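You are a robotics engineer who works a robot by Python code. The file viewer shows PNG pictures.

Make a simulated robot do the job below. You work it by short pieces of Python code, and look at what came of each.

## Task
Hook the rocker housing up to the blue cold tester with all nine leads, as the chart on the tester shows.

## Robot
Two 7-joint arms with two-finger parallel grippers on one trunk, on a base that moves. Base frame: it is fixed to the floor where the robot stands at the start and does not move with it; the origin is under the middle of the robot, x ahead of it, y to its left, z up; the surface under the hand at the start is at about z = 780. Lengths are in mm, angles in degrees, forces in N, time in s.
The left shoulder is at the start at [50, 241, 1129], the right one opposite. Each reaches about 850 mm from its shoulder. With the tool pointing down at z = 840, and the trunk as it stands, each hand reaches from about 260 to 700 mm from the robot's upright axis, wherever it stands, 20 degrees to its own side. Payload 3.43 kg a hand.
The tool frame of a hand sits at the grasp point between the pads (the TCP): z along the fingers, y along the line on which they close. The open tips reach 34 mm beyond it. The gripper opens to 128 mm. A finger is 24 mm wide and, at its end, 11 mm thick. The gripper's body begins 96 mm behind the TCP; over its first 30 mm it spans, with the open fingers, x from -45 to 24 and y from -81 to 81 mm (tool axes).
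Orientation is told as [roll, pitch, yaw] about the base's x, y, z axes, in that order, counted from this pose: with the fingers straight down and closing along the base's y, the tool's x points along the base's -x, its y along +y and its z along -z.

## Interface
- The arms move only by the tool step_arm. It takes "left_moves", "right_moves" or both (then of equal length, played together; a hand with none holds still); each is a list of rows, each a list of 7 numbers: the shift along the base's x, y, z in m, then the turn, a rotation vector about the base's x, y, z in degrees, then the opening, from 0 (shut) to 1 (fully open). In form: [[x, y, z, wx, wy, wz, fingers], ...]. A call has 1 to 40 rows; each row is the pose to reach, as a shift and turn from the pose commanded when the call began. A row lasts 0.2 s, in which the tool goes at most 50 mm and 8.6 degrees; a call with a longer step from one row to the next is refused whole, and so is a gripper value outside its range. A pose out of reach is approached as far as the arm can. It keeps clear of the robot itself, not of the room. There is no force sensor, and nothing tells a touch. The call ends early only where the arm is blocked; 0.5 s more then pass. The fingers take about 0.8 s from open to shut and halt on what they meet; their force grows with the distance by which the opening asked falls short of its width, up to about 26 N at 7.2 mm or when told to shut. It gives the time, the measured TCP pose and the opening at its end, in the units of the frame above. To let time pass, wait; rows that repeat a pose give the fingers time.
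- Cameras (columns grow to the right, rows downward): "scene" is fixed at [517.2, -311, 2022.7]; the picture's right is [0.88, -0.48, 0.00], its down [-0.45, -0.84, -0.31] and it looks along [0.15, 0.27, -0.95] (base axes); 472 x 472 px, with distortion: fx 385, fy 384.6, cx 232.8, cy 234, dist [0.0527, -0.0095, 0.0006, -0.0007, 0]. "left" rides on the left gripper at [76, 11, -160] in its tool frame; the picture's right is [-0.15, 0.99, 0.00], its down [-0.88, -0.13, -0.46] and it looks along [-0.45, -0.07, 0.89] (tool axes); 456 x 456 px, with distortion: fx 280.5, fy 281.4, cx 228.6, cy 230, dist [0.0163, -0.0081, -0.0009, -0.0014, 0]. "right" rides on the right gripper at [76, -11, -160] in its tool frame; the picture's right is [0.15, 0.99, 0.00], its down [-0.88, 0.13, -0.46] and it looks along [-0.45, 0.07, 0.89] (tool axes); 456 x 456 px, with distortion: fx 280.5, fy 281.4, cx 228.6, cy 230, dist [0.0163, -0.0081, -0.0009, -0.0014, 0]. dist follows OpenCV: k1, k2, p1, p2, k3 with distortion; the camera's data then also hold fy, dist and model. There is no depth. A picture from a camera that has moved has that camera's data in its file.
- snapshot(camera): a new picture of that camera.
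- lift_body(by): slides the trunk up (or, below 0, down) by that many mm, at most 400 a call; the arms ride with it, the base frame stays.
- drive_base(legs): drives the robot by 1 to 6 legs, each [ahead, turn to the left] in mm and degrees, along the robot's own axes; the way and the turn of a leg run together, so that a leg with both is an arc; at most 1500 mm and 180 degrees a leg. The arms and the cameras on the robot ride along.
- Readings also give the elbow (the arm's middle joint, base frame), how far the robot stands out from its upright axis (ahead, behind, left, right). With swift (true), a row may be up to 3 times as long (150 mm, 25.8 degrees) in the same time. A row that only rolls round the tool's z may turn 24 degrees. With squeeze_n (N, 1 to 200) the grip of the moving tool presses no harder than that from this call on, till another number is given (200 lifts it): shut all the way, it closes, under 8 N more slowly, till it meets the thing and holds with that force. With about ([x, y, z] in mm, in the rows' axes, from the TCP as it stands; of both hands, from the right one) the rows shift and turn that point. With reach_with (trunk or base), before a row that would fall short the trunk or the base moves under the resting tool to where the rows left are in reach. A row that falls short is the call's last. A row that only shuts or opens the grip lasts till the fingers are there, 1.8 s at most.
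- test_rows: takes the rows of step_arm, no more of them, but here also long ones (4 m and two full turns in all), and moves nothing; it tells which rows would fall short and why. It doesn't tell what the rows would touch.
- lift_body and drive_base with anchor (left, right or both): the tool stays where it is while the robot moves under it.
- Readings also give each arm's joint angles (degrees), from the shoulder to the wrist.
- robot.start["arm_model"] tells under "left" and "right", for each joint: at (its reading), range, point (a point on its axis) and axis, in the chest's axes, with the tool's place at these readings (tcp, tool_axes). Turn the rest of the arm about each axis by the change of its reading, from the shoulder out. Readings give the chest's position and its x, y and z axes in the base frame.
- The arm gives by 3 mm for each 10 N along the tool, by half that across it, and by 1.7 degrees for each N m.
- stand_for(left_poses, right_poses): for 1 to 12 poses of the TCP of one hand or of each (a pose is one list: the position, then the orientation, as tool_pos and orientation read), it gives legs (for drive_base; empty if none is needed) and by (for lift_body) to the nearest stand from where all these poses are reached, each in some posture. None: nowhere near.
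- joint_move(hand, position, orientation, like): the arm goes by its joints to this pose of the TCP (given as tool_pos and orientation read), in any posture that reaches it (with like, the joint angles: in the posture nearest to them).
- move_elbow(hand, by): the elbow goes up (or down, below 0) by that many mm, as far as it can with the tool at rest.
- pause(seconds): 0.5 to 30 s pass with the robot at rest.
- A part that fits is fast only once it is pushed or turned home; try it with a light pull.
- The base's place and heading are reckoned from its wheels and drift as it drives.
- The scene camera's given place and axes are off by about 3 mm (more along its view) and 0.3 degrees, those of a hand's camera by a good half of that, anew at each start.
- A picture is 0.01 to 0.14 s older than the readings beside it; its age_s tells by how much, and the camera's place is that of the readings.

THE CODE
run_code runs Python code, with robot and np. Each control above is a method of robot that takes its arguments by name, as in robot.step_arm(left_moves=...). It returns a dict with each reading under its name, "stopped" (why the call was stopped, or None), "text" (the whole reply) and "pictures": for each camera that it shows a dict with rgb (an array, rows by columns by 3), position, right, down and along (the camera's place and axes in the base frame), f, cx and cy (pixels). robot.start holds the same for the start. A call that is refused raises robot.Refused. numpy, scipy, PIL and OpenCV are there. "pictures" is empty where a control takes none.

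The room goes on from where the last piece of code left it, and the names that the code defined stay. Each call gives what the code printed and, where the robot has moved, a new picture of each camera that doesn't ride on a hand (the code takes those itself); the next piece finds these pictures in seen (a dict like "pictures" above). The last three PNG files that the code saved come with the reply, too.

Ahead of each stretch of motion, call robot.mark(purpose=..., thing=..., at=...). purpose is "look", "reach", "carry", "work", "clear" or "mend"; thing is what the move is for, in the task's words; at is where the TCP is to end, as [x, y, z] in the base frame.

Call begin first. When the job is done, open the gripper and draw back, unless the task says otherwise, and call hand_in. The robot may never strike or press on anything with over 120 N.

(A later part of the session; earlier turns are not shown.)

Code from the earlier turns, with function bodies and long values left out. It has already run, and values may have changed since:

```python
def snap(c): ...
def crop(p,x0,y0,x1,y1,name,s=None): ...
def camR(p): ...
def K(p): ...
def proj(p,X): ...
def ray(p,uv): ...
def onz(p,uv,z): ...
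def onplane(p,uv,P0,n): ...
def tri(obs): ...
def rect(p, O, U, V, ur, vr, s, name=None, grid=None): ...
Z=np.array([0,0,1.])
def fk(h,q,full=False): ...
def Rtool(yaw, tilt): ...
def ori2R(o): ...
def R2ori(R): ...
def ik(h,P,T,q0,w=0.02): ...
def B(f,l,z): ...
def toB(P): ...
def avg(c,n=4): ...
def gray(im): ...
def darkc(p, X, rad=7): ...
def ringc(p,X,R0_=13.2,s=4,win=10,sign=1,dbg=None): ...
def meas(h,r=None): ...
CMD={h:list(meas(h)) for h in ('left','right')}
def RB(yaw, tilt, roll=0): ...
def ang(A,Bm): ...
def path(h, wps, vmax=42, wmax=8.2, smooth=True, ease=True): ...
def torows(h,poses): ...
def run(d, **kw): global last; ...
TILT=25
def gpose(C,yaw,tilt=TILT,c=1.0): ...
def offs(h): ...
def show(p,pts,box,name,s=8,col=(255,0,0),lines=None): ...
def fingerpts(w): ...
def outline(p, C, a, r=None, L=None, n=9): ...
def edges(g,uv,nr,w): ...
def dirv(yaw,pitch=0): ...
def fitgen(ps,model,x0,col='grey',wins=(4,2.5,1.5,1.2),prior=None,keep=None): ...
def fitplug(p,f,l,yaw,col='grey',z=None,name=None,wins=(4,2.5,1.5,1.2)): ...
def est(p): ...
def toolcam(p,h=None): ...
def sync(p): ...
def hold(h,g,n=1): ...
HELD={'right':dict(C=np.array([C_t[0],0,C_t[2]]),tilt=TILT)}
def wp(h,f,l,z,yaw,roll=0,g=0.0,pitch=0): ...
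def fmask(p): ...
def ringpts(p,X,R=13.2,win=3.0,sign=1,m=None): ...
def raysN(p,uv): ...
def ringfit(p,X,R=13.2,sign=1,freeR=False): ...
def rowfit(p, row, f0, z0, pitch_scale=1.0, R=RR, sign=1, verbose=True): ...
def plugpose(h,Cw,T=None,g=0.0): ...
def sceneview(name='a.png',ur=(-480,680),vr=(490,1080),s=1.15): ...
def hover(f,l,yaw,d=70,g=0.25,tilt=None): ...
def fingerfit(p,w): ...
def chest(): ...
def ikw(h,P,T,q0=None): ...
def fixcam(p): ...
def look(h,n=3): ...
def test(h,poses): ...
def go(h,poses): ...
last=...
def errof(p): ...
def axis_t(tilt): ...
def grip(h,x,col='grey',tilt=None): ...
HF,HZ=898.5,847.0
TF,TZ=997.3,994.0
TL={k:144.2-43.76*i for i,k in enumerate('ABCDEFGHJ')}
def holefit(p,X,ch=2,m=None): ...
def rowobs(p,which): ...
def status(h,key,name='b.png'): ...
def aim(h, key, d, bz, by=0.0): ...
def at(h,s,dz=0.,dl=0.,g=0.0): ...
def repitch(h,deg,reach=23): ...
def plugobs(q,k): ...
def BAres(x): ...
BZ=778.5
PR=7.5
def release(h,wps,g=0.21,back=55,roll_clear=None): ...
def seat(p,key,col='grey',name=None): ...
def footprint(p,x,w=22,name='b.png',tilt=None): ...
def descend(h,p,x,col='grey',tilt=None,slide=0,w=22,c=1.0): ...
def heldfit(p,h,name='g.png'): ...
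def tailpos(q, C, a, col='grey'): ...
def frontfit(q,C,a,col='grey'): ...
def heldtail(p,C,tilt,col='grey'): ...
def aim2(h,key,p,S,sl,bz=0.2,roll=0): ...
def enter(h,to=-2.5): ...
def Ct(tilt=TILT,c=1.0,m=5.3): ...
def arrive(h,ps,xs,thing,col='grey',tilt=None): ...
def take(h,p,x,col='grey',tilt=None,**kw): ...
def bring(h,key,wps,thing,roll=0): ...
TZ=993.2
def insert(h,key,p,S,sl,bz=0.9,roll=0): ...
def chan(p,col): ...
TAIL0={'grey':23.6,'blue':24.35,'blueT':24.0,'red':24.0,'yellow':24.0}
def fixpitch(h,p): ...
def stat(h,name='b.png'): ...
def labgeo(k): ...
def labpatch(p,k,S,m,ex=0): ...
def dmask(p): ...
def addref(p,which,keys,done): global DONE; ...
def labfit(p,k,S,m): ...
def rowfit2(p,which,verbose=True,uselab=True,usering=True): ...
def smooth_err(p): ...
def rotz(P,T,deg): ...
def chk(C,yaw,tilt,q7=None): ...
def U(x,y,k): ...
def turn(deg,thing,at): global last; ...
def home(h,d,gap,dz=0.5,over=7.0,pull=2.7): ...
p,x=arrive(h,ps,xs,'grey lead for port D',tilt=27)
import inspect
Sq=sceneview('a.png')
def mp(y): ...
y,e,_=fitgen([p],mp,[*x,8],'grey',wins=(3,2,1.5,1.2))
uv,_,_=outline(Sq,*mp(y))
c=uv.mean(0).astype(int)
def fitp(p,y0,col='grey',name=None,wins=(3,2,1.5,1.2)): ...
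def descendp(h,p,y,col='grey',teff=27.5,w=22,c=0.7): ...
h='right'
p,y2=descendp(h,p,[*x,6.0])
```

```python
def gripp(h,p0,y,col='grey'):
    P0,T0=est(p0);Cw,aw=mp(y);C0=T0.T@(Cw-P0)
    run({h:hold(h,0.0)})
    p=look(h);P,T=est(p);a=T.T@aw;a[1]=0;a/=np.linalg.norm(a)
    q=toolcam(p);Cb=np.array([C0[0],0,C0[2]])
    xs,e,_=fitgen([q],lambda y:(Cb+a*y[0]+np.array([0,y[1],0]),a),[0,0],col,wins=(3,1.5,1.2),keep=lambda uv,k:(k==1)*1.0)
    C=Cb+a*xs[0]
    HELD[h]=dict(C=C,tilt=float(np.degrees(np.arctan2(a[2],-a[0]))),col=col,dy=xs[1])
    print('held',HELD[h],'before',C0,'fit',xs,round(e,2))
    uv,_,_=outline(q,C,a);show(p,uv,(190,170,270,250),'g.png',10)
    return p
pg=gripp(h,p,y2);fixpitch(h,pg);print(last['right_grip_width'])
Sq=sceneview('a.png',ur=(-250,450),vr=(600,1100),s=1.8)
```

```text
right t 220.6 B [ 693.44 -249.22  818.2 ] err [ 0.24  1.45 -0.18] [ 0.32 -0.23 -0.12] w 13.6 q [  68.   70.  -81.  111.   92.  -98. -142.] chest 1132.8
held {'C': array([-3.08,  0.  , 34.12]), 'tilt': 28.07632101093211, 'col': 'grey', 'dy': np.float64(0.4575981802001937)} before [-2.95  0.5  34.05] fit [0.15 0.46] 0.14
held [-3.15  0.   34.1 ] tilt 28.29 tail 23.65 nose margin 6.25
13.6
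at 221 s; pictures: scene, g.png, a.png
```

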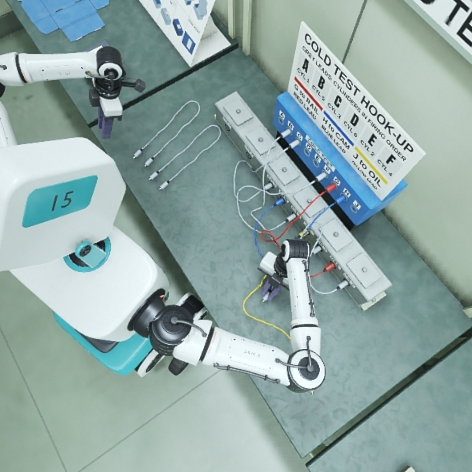

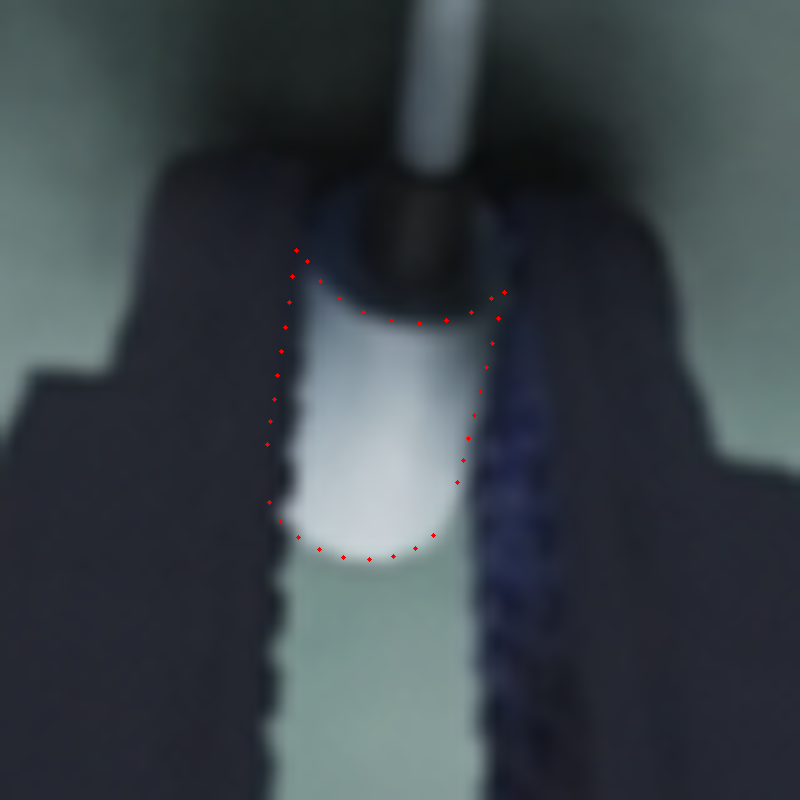

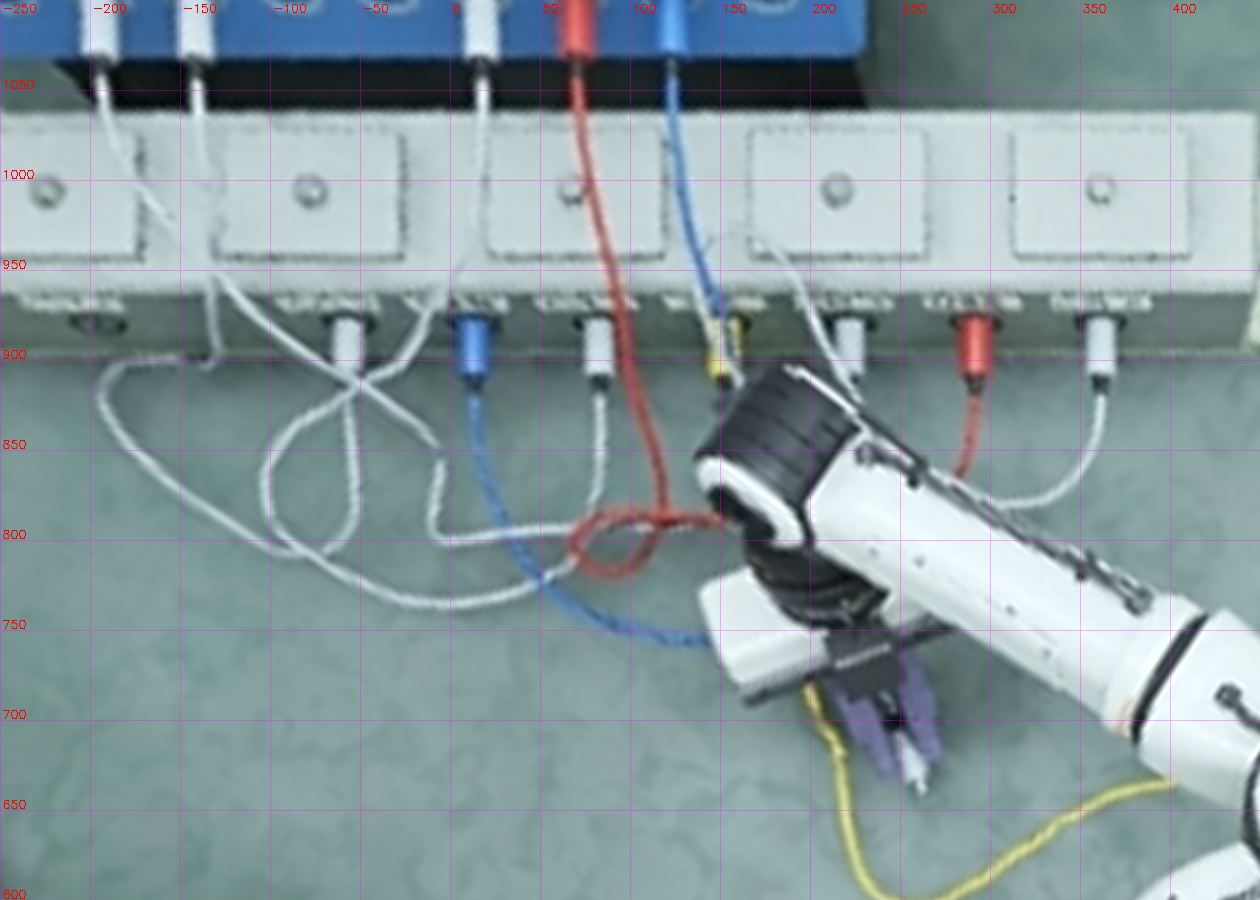

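```python
ps=path(h,[wp(h,678,-248,865,196,pitch=-4),wp(h,745,-160,975,115),wp(h,865,-30,1022,18)])
assert test(h,ps)
robot.mark(purpose='carry',thing='CYL 6 lead to port D',at=[float(v) for v in wp(h,TF-14,TL['D'],TZ,0)[0]])
run({h:ps})
p=look(h);crop(p,0,0,456,456,'b.png',2);Sq=sceneview('a.png',ur=(-250,450),vr=(600,1100),s=1.8)
```

```text
right t 226.1 B [ 844.83  -36.59 1049.9 ] err [-2.16 -0.74 -0.64] [-0.6  -0.16 -0.03] w 13.6 q [100.  45. -78. 108.  77. -93.  61.] chest 1128.4
at 226 s; pictures: scene, b.png, a.png
```

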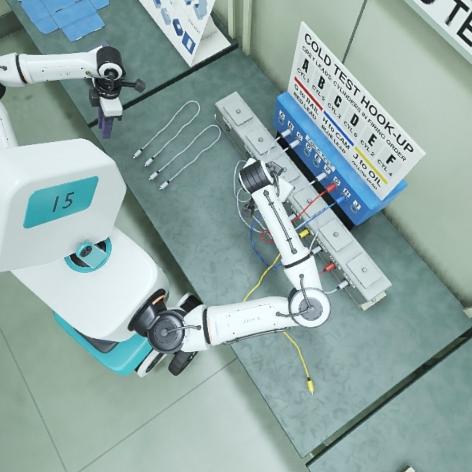

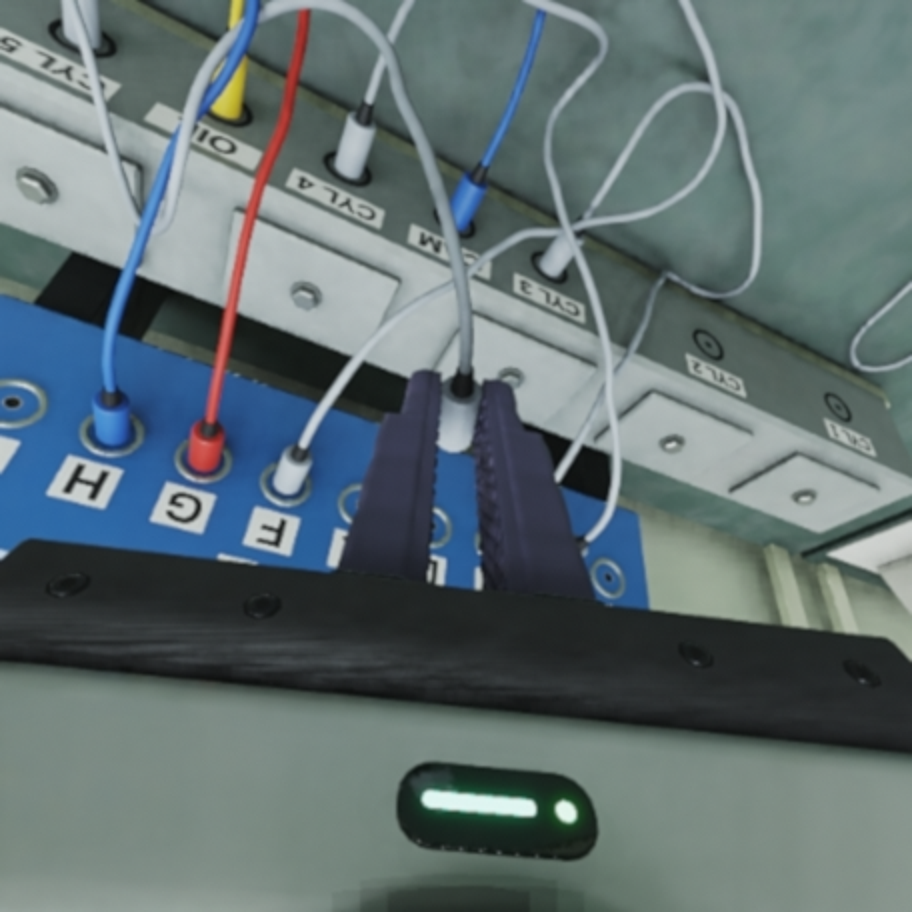

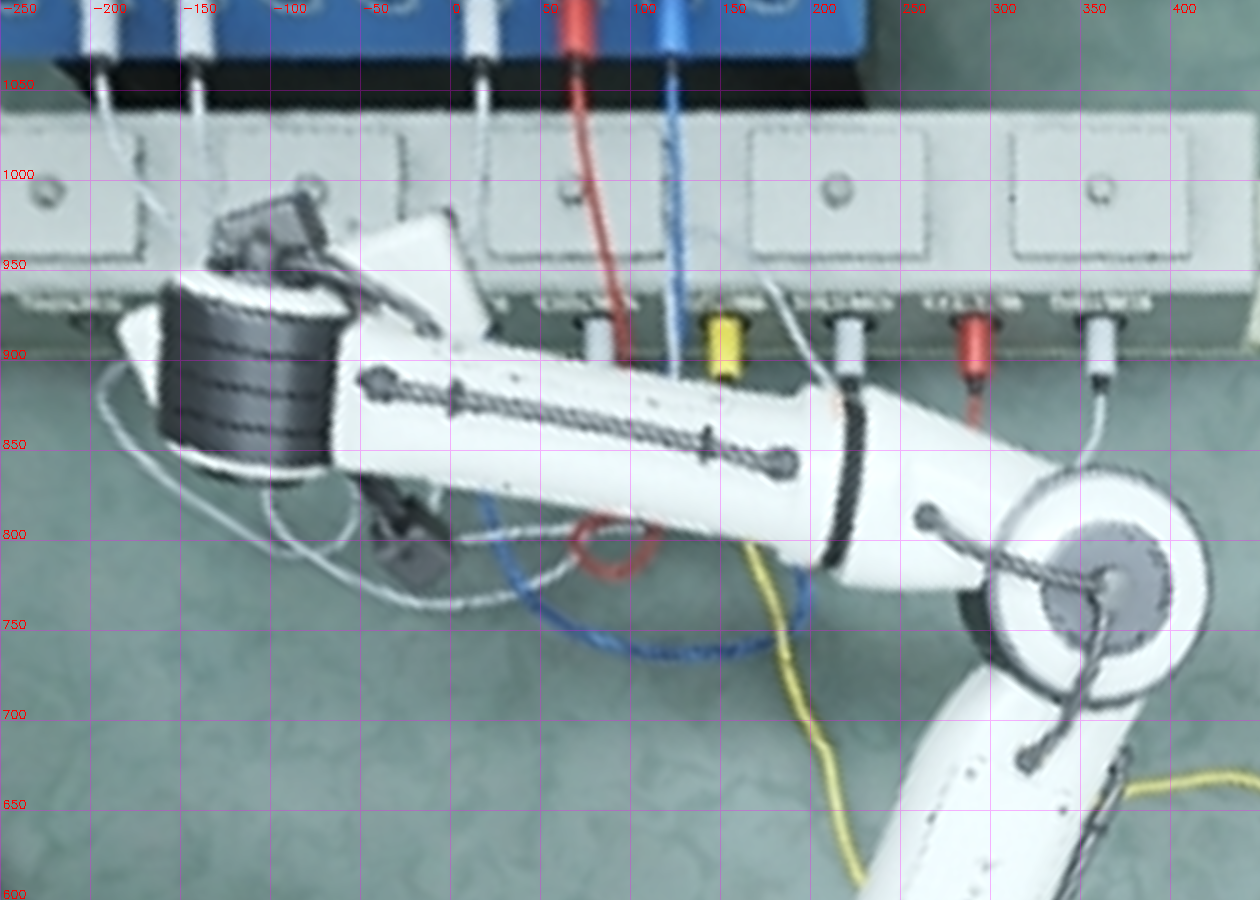

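```python
p,S,d,sl=bring(h,'D',[],'CYL 6 lead to port D')
```

```text
right t 227.4 B [ 945.14   12.95 1022.6 ] err [-1.23  0.03 -0.34] [-0.38  0.26 -0.19] w 13.6 q [ 98.  26. -84.  77.  69. -91.  67.] chest 1127.7
held [-3.24  0.   34.21] tilt 28.08 tail 23.65 nose margin 6.37
rowfit [-0.56  0.    0.63 -0.05  0.02] [('A', 0.07), ('AL', 0.15), ('BL', 0.07), ('FL', 0.05), ('GL', 0.03)]
socket [997.73  12.92 993.84] FACE-socket [-20.74  -1.02   0.25] slip [0.15 0.77] err [-2.23 -0.82 -0.08] [-0.32  0.37 -0.1 ]
at 228 s; pictures: scene, c.png, a.png, b.png
```

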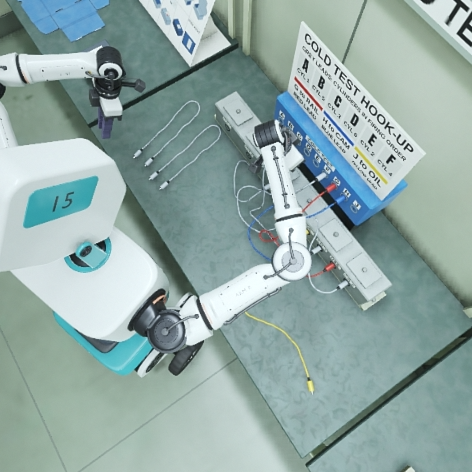

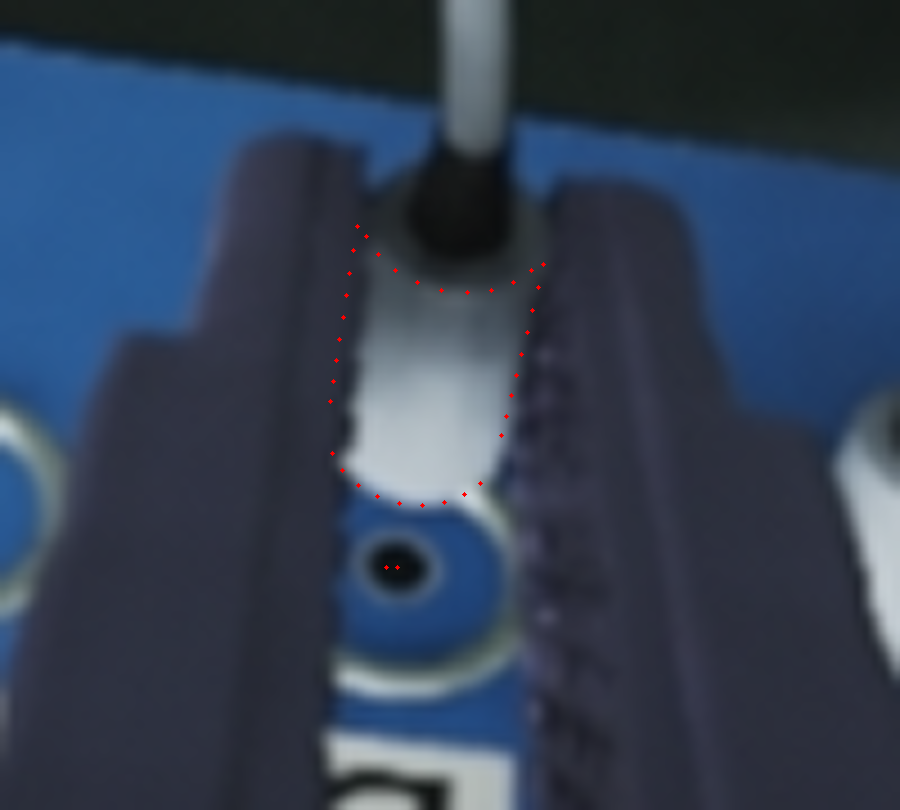

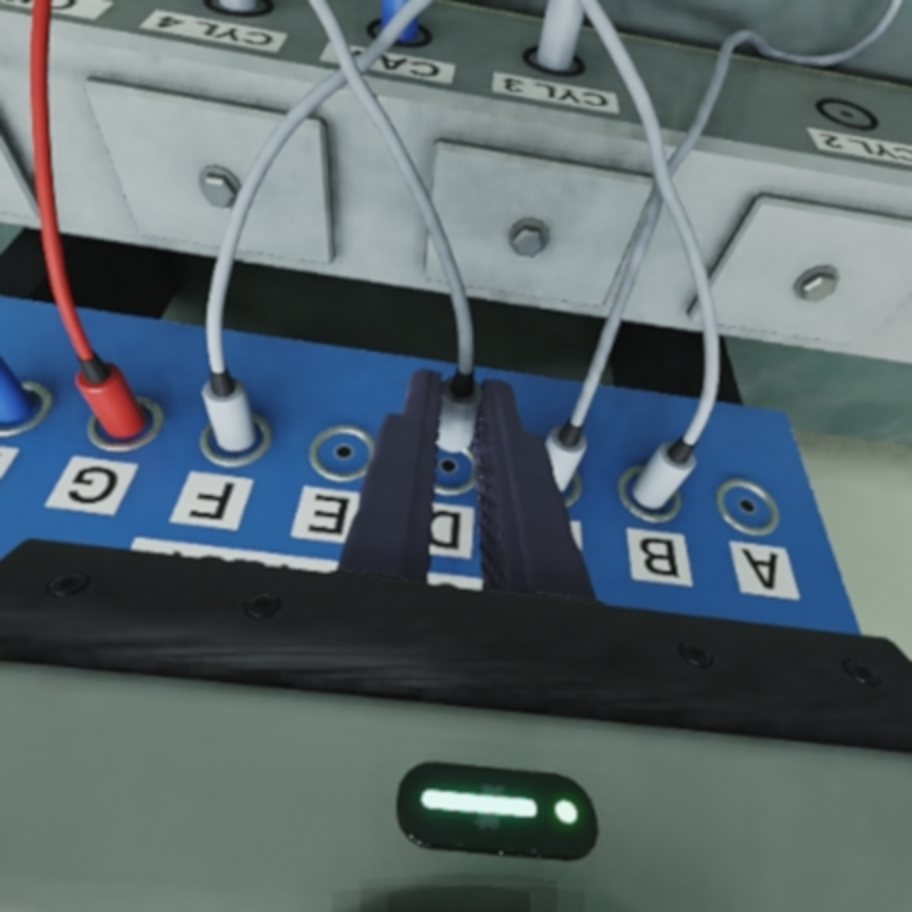

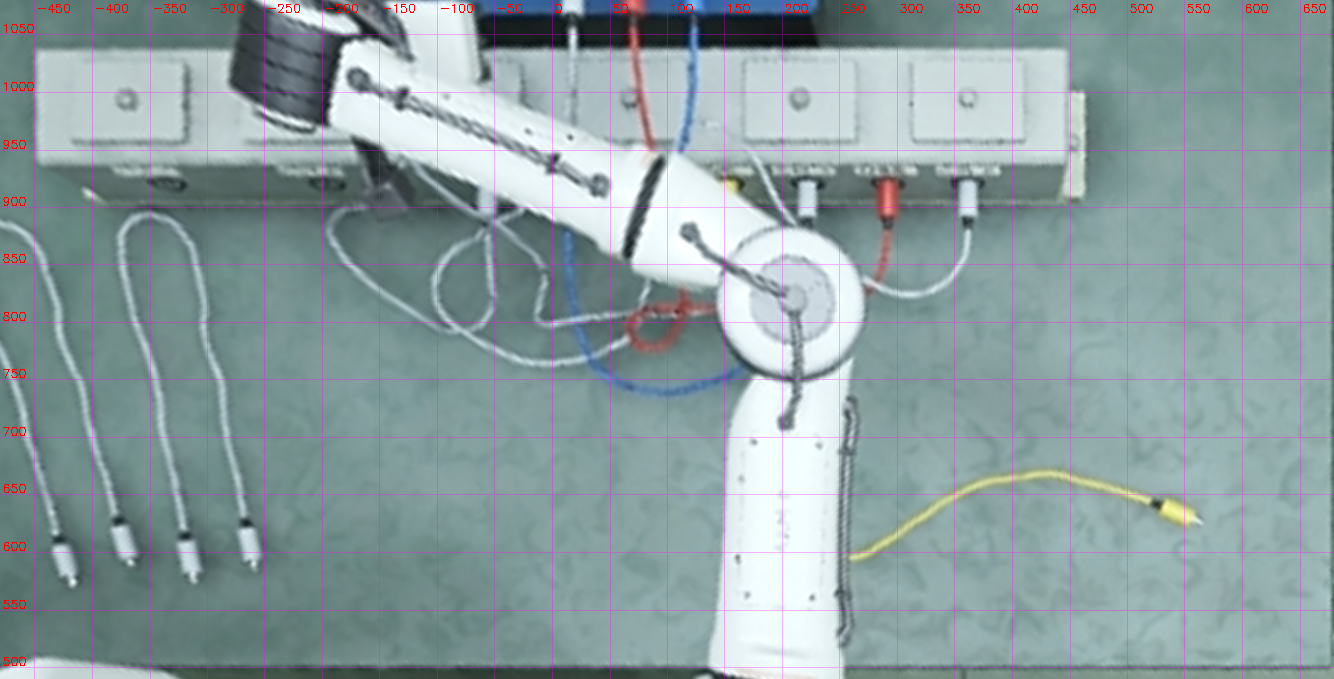

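```python
p,d,gap,ok=insert(h,'D',p,S,sl,bz=0.5);print(ok)
```

```text
aim d [-20.73  -0.25   0.25]
right t 228.9 B [ 960.54   13.33 1022.6 ] err [-4.17  0.16 -0.71] [-0.48  0.43 -0.23] w 13.6 q [ 98.  24. -84.  71.  69. -90.  63.] chest 1127.7
rowfit [ 0.43 -0.06 -0.38  0.04  0.06] [('A', 0.06), ('AL', 0.15), ('BL', 0.05), ('FL', 0.02), ('GL', 0.02)]
socket [998.74  12.86 992.83] FACE-socket [-5.3  -0.35  0.13] slip [-0.21  0.48] err [-4.01 -0.35 -1.44] [-0.36  0.39 -0.24]
   gap by picture -5.34 pitch change -0.36
right t 230.4 B [ 967.19   13.62 1021.2 ] err [ 2.94  0.45 -1.74] [-0.15 -0.34 -0.19] w 13.6 q [ 98.  25. -84.  72.  68. -88.  63.] chest 1130.1
rowfit [-0.21  0.21 -0.69  0.    0.04] [('A', 0.08), ('AL', 0.16), ('BL', 0.07), ('FL', 0.02), ('GL', 0.03)]
socket [998.09  13.13 992.52] FACE-socket [ 0.83 -0.31 -0.08] slip [-0.32  0.5 ] err [ 1.58 -0.15 -1.99] [-0.15 -0.27 -0.21]
   gap by picture 0.41 pitch change -0.57
True
at 230 s; pictures: scene, b.png
```

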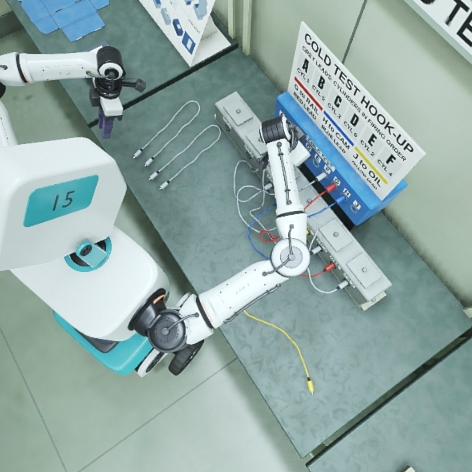

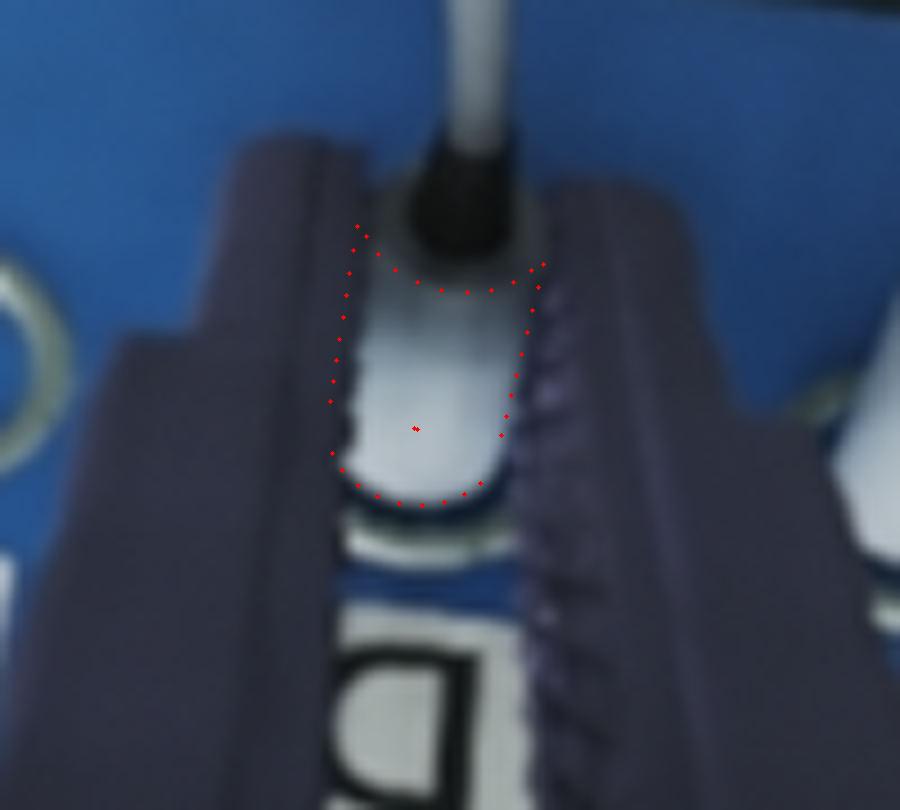

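```python
Sq=sceneview('a.png',ur=(350,650),vr=(550,750),s=4)
xs,e=fitplug(Sq,635,-545,-110,col='yellow',wins=(1.5,1,1),name='b.png');print(xs,e)
for yw in(-112,):
    hv=hover(xs[0],xs[1],yw,tilt=27)
    P,T=CMD[h]
    ps=path(h,[(P-T[:,2]*55,T,0.21),(B(850,-90,1075),RB(-15,27),0.22),(B(700,-400,980),RB(-85,27),0.24),hv])
    print(len(ps),test(h,ps))
    ps2=ps+[(*gpose(B(xs[0],xs[1],BZ+PR),yw,27),0.2)]
    print(test(h,ps2))
```

```text
[ 635.37 -543.   -114.93] 0.18630890242704565
18 right hand would fall short: row 13, 14, 15, 16, 17, 18 (row 13: joint 3, 6 at its end (1 is at the shoulder); short by 9.0 mm and 1.0 degrees; another posture of the arm reaches the last pose; with reach_with the robot looks for a place from which the rows are in reach)
18 False
19 right hand would fall short: row 13, 14, 15, 16, 17, 18, 19 (row 13: joint 3, 6 at its end (1 is at the shoulder); short by 9.0 mm and 1.0 degrees; another posture of the arm reaches the last pose; with reach_with the robot looks for a place from which the rows are in reach)
False
at 230 s; pictures: scene, a.png, b.png
```

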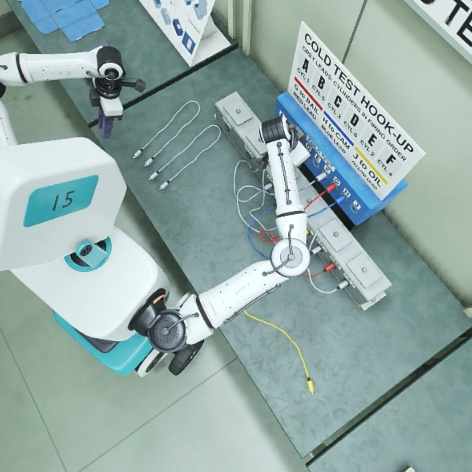

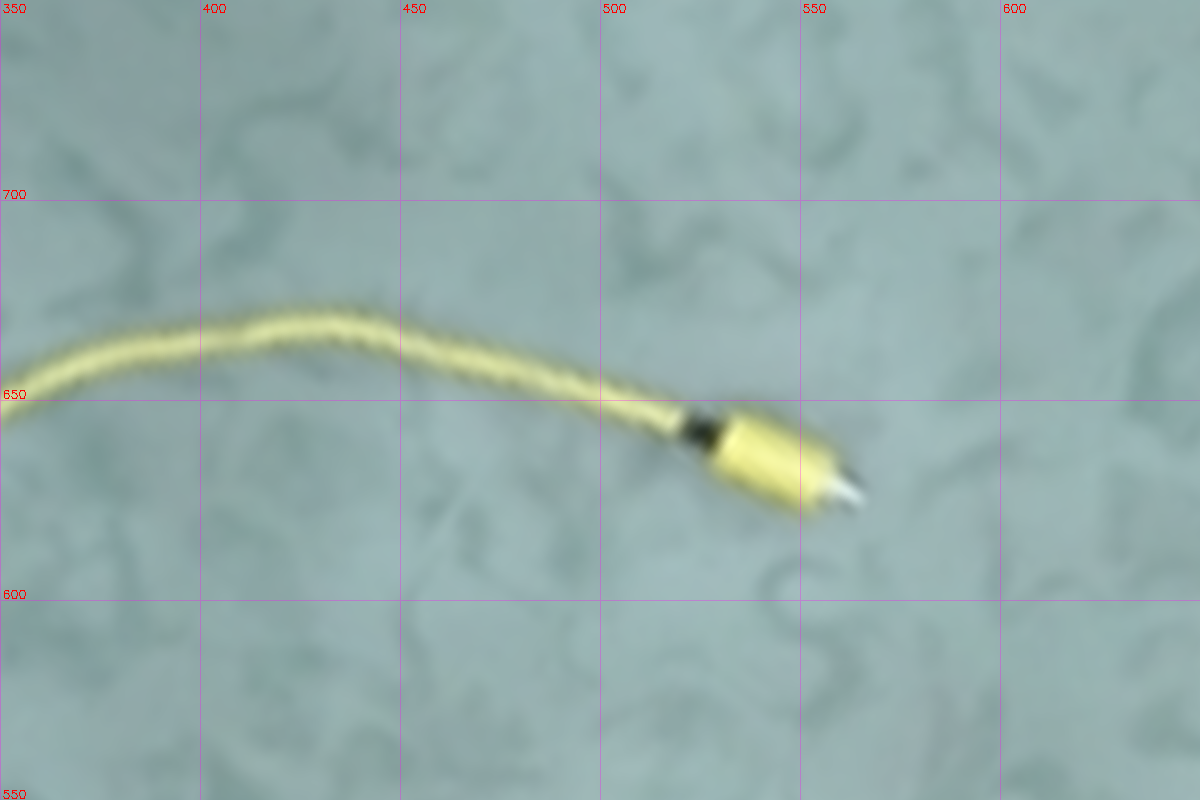

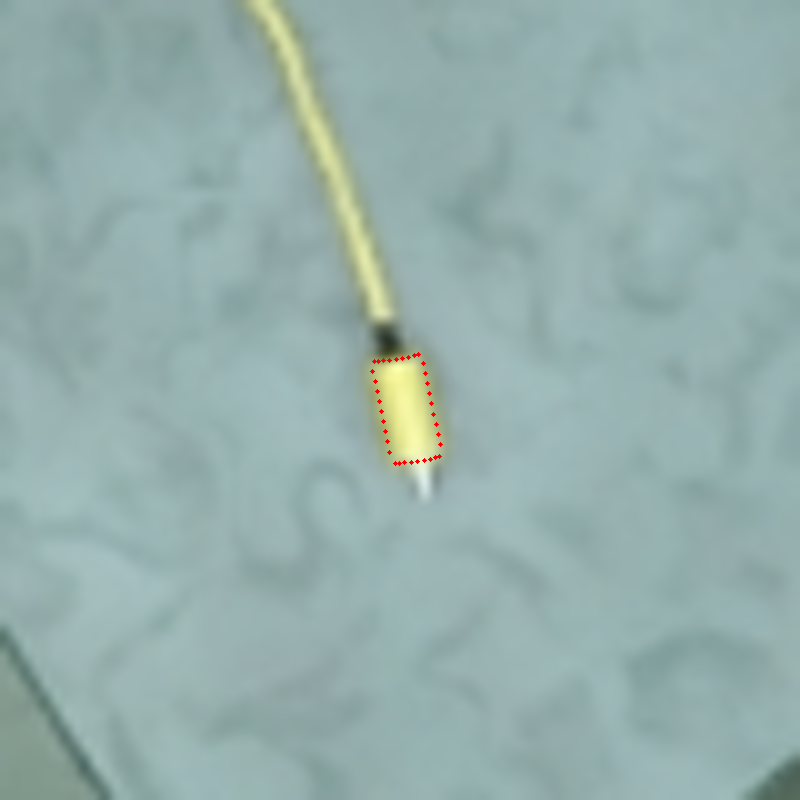

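```python
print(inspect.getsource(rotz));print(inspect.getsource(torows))
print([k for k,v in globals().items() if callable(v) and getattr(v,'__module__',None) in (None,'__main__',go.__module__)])
print(toB(CMD['left'][0]),last['left_joint angles'],last['right_joint angles'])
print({k:v for k,v in last.items() if k not in('text','pictures')})
```

```text
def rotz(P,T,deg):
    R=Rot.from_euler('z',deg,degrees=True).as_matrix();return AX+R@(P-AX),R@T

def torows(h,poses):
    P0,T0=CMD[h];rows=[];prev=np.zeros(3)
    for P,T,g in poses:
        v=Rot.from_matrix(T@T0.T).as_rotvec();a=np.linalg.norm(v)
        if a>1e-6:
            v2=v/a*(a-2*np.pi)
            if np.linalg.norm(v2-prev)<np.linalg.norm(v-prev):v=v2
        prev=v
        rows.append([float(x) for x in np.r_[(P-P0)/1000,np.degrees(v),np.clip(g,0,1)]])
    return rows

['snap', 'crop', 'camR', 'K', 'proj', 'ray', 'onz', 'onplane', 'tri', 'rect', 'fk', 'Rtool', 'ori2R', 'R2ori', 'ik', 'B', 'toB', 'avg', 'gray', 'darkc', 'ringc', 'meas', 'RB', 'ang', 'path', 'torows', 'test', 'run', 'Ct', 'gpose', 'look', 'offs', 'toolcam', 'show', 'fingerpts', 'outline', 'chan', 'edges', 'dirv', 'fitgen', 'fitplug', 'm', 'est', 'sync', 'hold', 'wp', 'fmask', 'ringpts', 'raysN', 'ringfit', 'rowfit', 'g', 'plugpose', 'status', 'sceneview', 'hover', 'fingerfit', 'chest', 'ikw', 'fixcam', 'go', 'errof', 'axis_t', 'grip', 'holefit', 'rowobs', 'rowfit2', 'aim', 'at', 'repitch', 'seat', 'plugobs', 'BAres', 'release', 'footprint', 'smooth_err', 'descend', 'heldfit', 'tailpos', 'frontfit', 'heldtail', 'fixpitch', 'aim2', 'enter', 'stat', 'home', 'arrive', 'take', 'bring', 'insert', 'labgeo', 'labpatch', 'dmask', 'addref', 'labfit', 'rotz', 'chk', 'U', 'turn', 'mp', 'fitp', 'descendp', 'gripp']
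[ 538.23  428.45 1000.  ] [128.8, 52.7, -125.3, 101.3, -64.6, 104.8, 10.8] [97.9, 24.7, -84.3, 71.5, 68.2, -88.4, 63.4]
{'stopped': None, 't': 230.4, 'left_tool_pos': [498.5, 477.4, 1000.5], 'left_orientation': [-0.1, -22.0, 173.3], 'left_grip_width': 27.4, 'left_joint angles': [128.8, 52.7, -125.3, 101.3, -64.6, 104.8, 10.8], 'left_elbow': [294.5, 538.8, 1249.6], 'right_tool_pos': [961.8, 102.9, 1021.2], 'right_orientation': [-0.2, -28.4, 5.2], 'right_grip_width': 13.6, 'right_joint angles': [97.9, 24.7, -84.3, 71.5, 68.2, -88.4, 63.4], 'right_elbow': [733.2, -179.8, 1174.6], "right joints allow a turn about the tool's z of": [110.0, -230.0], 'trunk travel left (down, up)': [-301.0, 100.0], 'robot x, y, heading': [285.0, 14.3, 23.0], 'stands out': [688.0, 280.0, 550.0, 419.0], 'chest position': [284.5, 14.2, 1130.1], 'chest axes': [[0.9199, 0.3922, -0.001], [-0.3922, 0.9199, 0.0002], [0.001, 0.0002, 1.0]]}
at 230 s; pictures: none, as the robot has not moved
```

```python
def vrot(ps,deg): return [(*rotz(P,T,-deg),g) for P,T,g in ps]
def gw(f,l,z,yaw,tilt,roll=0):
    T=RB(yaw,tilt,roll);return (B(f,l,z)-T@Ct(tilt),T,0.2)
def tst(h,ps):
    r=robot.test_rows(**{h+'_moves':torows(h,ps)});ok='every row is in reach' in r['text']
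    return 'ok' if ok else r['text'][:230]
P,T=CMD['right']
pre=[(P-T[:,2]*55,T,0.21),(B(820,-110,1080),RB(-10,27),0.22)]
for deg in(-14,-18,-22,-26):
    seq=[gw(690,-440,940,-80,27),hover(635,-543,-112,tilt=27),gw(635,-543,786,-112,27),gw(640,-535,850,-108,27),gw(760,-380,990,-50,27),gw(TF-65,TL['J'],TZ+9,0,27),gw(TF-5,TL['J'],TZ,0,27)]
    print(deg,'R',tst('right',pre+vrot(seq,deg)))
    seq=[hover(606,261,192),gw(606,261,786,192,25),gw(610,255,860,185,25),gw(700,210,900,90,25),gw(HF-65,166,HZ+9,0,25),gw(HF-5,166,HZ,0,25),gw(800,180,920,10,25),gw(690,260,930,100,26),hover(594.6,314,193,tilt=27)]
    print('  L2',tst('left',vrot(seq,deg)))
    for roll in(0,-10,-20):
        seq=[hover(594.6,314,193,tilt=27),gw(594.6,314,786,193,27),gw(600,305,860,185,27),gw(720,190,980,95,27),gw(870,10,1035,10,27,roll),gw(TF-65,-31,TZ+9,0,27,roll),gw(TF-5,-31,TZ,0,27,roll)]
        print('  LE',roll,tst('left',vrot(seq,deg)))
    seq=[hover(607.8,371,197),gw(607.8,371,786,197,25),gw(610,365,860,185,25),gw(700,330,900,90,25),gw(HF-65,298,HZ+9,0,25),gw(HF-5,298,HZ,0,25),gw(800,310,920,10,25),gw(690,370,930,100,26),hover(591.5,422.5,198,tilt=27)]
    print('  L1',tst('left',vrot(seq,deg)))
    seq=[hover(591.5,422.5,198,tilt=27),gw(591.5,422.5,786,198,27),gw(600,415,860,185,27),gw(720,310,980,95,27),gw(870,170,1035,10,27),gw(TF-65,144,TZ+9,0,27),gw(TF-5,144,TZ,0,27)]
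    print('  LA',tst('left',vrot(seq,deg)))
```

```text
-14 R ok
  L2 ok
  LE 0 left hand would fall short: row 7 (row 7: the arm would meet the robot's body; short by 16.0 mm and 0.0 degrees; no clear posture reaches the last pose from here; it does with the base 100.0 mm ahead and 0.0 to the left; it does w
  LE -10 ok
  LE -20 ok
  L1 ok
  LA ok
-18 R ok
  L2 ok
  LE 0 ok
  LE -10 ok
  LE -20 ok
  L1 ok
  LA ok
-22 R ok
  L2 ok
  LE 0 ok
  LE -10 ok
  LE -20 ok
  L1 ok
  LA ok
-26 R ok
  L2 ok
  LE 0 ok
  LE -10 ok
  LE -20 ok
  L1 ok
  LA ok
at 230 s; pictures: scene
```

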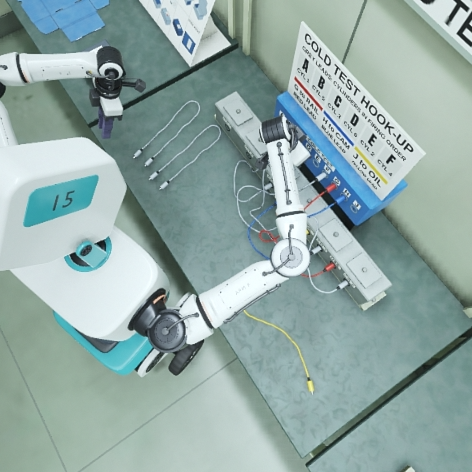

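```python
ps=release(h,[(B(820,-70,1085),RB(-10,27),0.22)])
run({h:ps})
p=look(h);crop(p,0,0,456,456,'a.png',2);Sq=sceneview('b.png')
```

```text
right t 231.3 B [ 964.55   13.26 1021.6 ] err [ 0.29  0.09 -1.34] [-0.29  0.25 -0.04] w 26.7 q [ 98.  24. -84.  71.  69. -89.  63.] chest 1130.5
seat D (array([ 0.24, -0.21]), 0.07) err [-0.52  0.6  -1.43]
right t 233.1 B [ 819.03  -70.05 1085.2 ] err [-0.97 -0.05  0.2 ] [-0.17  0.11  0.01] w 27.7 q [ 114.   42.  -88.  108.   85. -103.   90.] chest 1130.2
at 233 s; pictures: scene, c.png, a.png, b.png
```

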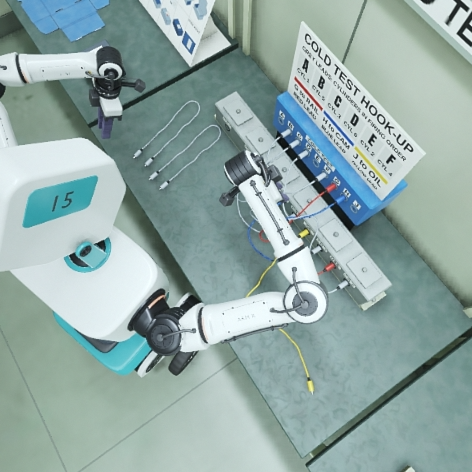

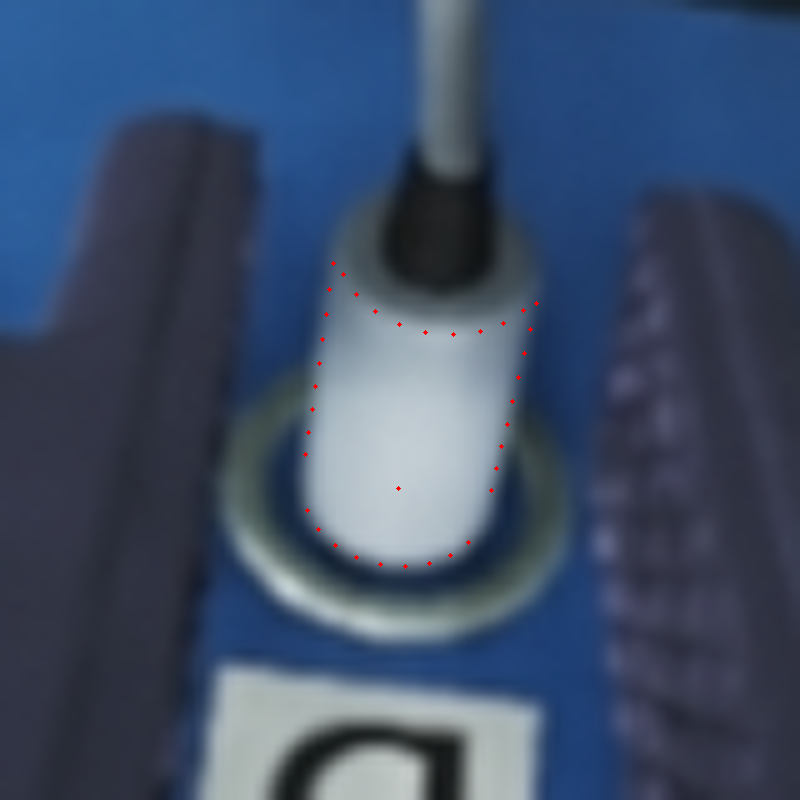

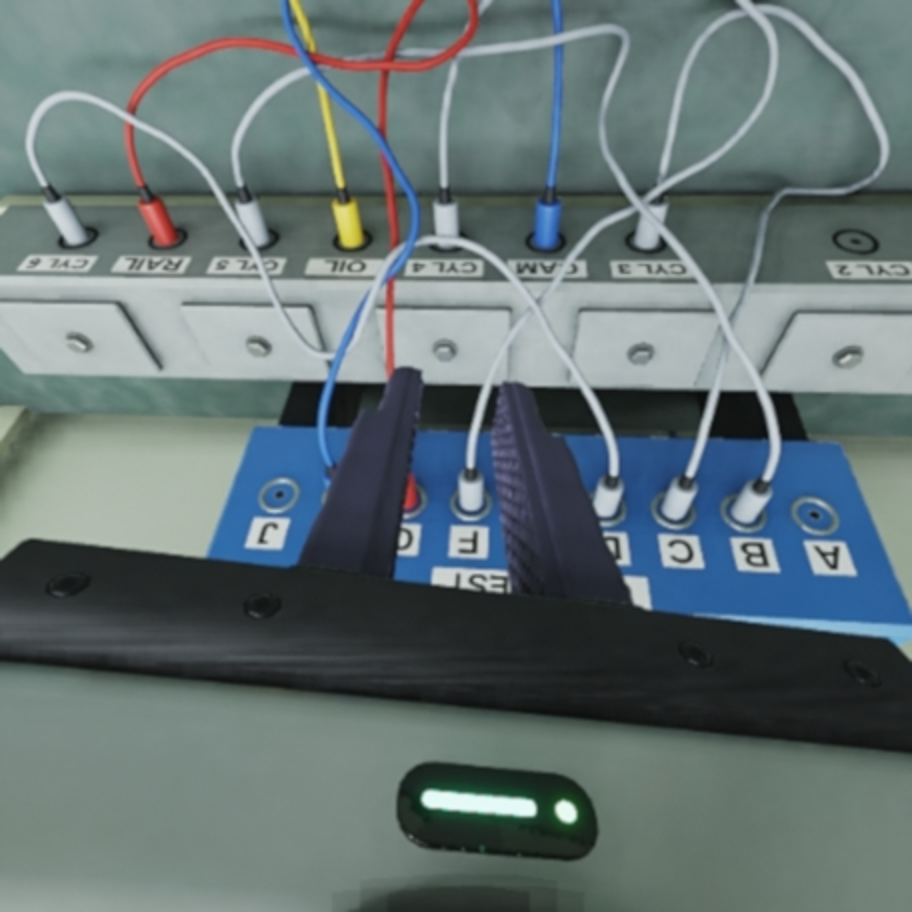

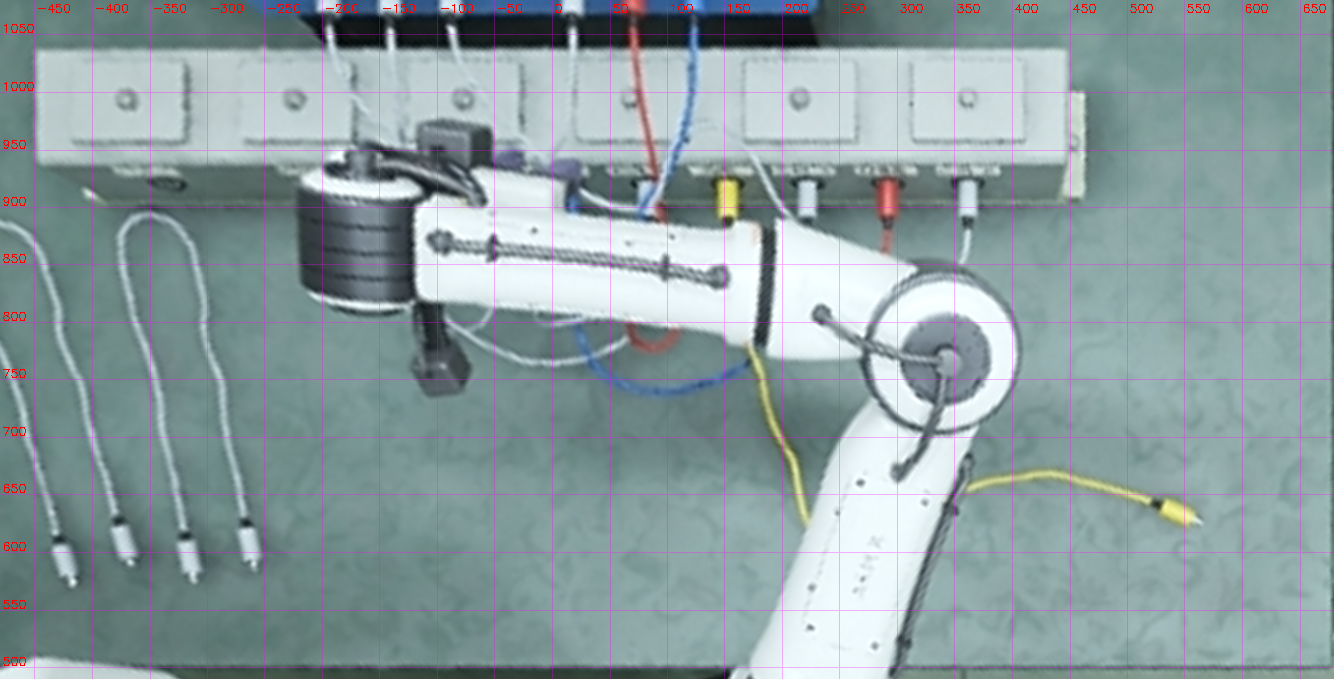

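```python
xs=np.array([635.4,-543,-112.]);hv=hover(*xs,tilt=27)
turn(-24,'yellow OIL lead plug',hv[0])
print(toB(CMD['right'][0]),toB(CMD['left'][0]))
ps=path(h,[(B(680,-450,960),RB(-88,27),0.24),hv])
assert test(h,ps)
p,x=arrive(h,ps,xs,'yellow OIL lead plug',col='yellow',tilt=27)
```

```text
t: 235.1
left_tool_pos: [668.2, 350.4, 1000.3]
left_orientation: [-0.1, -21.9, 149.1]
left_grip_width: 27.4
left_joint angles: [128.9, 52.6, -125.2, 101.3, -64.5, 105.0, 10.8]
left_elbow: [507.0, 490.4, 1249.2]
right_tool_pos: [773.1, -213.7, 1084.3]
right_orientation: [-0.2, -26.8, -28.7]
right_grip_width: 27.7
right_joint angles: [113.9, 41.8, -88.1, 107.5, 85.3, -103.0, 90.0]
right_elbow: [546.1, -423.2, 1228.7]
trunk travel left (down, up): [-301.0, 100.0]
robot x, y, heading: [278.8, 14.9, -0.9]
stands out: [527.0, 280.0, 550.0, 493.0]
chest position: [283.4, 13.7, 1130.2]
chest axes: [[0.9998, -0.0177, 0.0], [0.0177, 0.9998, 0.0002], [0.0, -0.0002, 1.0]]
turned -24.09997074329748
left [ 1.68 -1.08  0.41] [1.42 1.18 0.3 ]
right [-1.85 -0.9  -0.39] [ 0.43 -0.85 -0.38]
[ 749.92 -283.63 1084.68] [ 696.58  285.71 1000.  ]
right t 237.9 B [ 652.1  -500.07  878.8 ] err [-1.74 -2.7   1.19] [0.24 0.11 0.01] w 31.8 q [ 100.   63. -110.  102.   77. -101.  144.] chest 1128.2
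plug [ 632.37 -543.03 -113.24] 0.32 err [-2.36 -1.43  1.84]
at 238 s; pictures: scene, a.png, b.png, c.png
```

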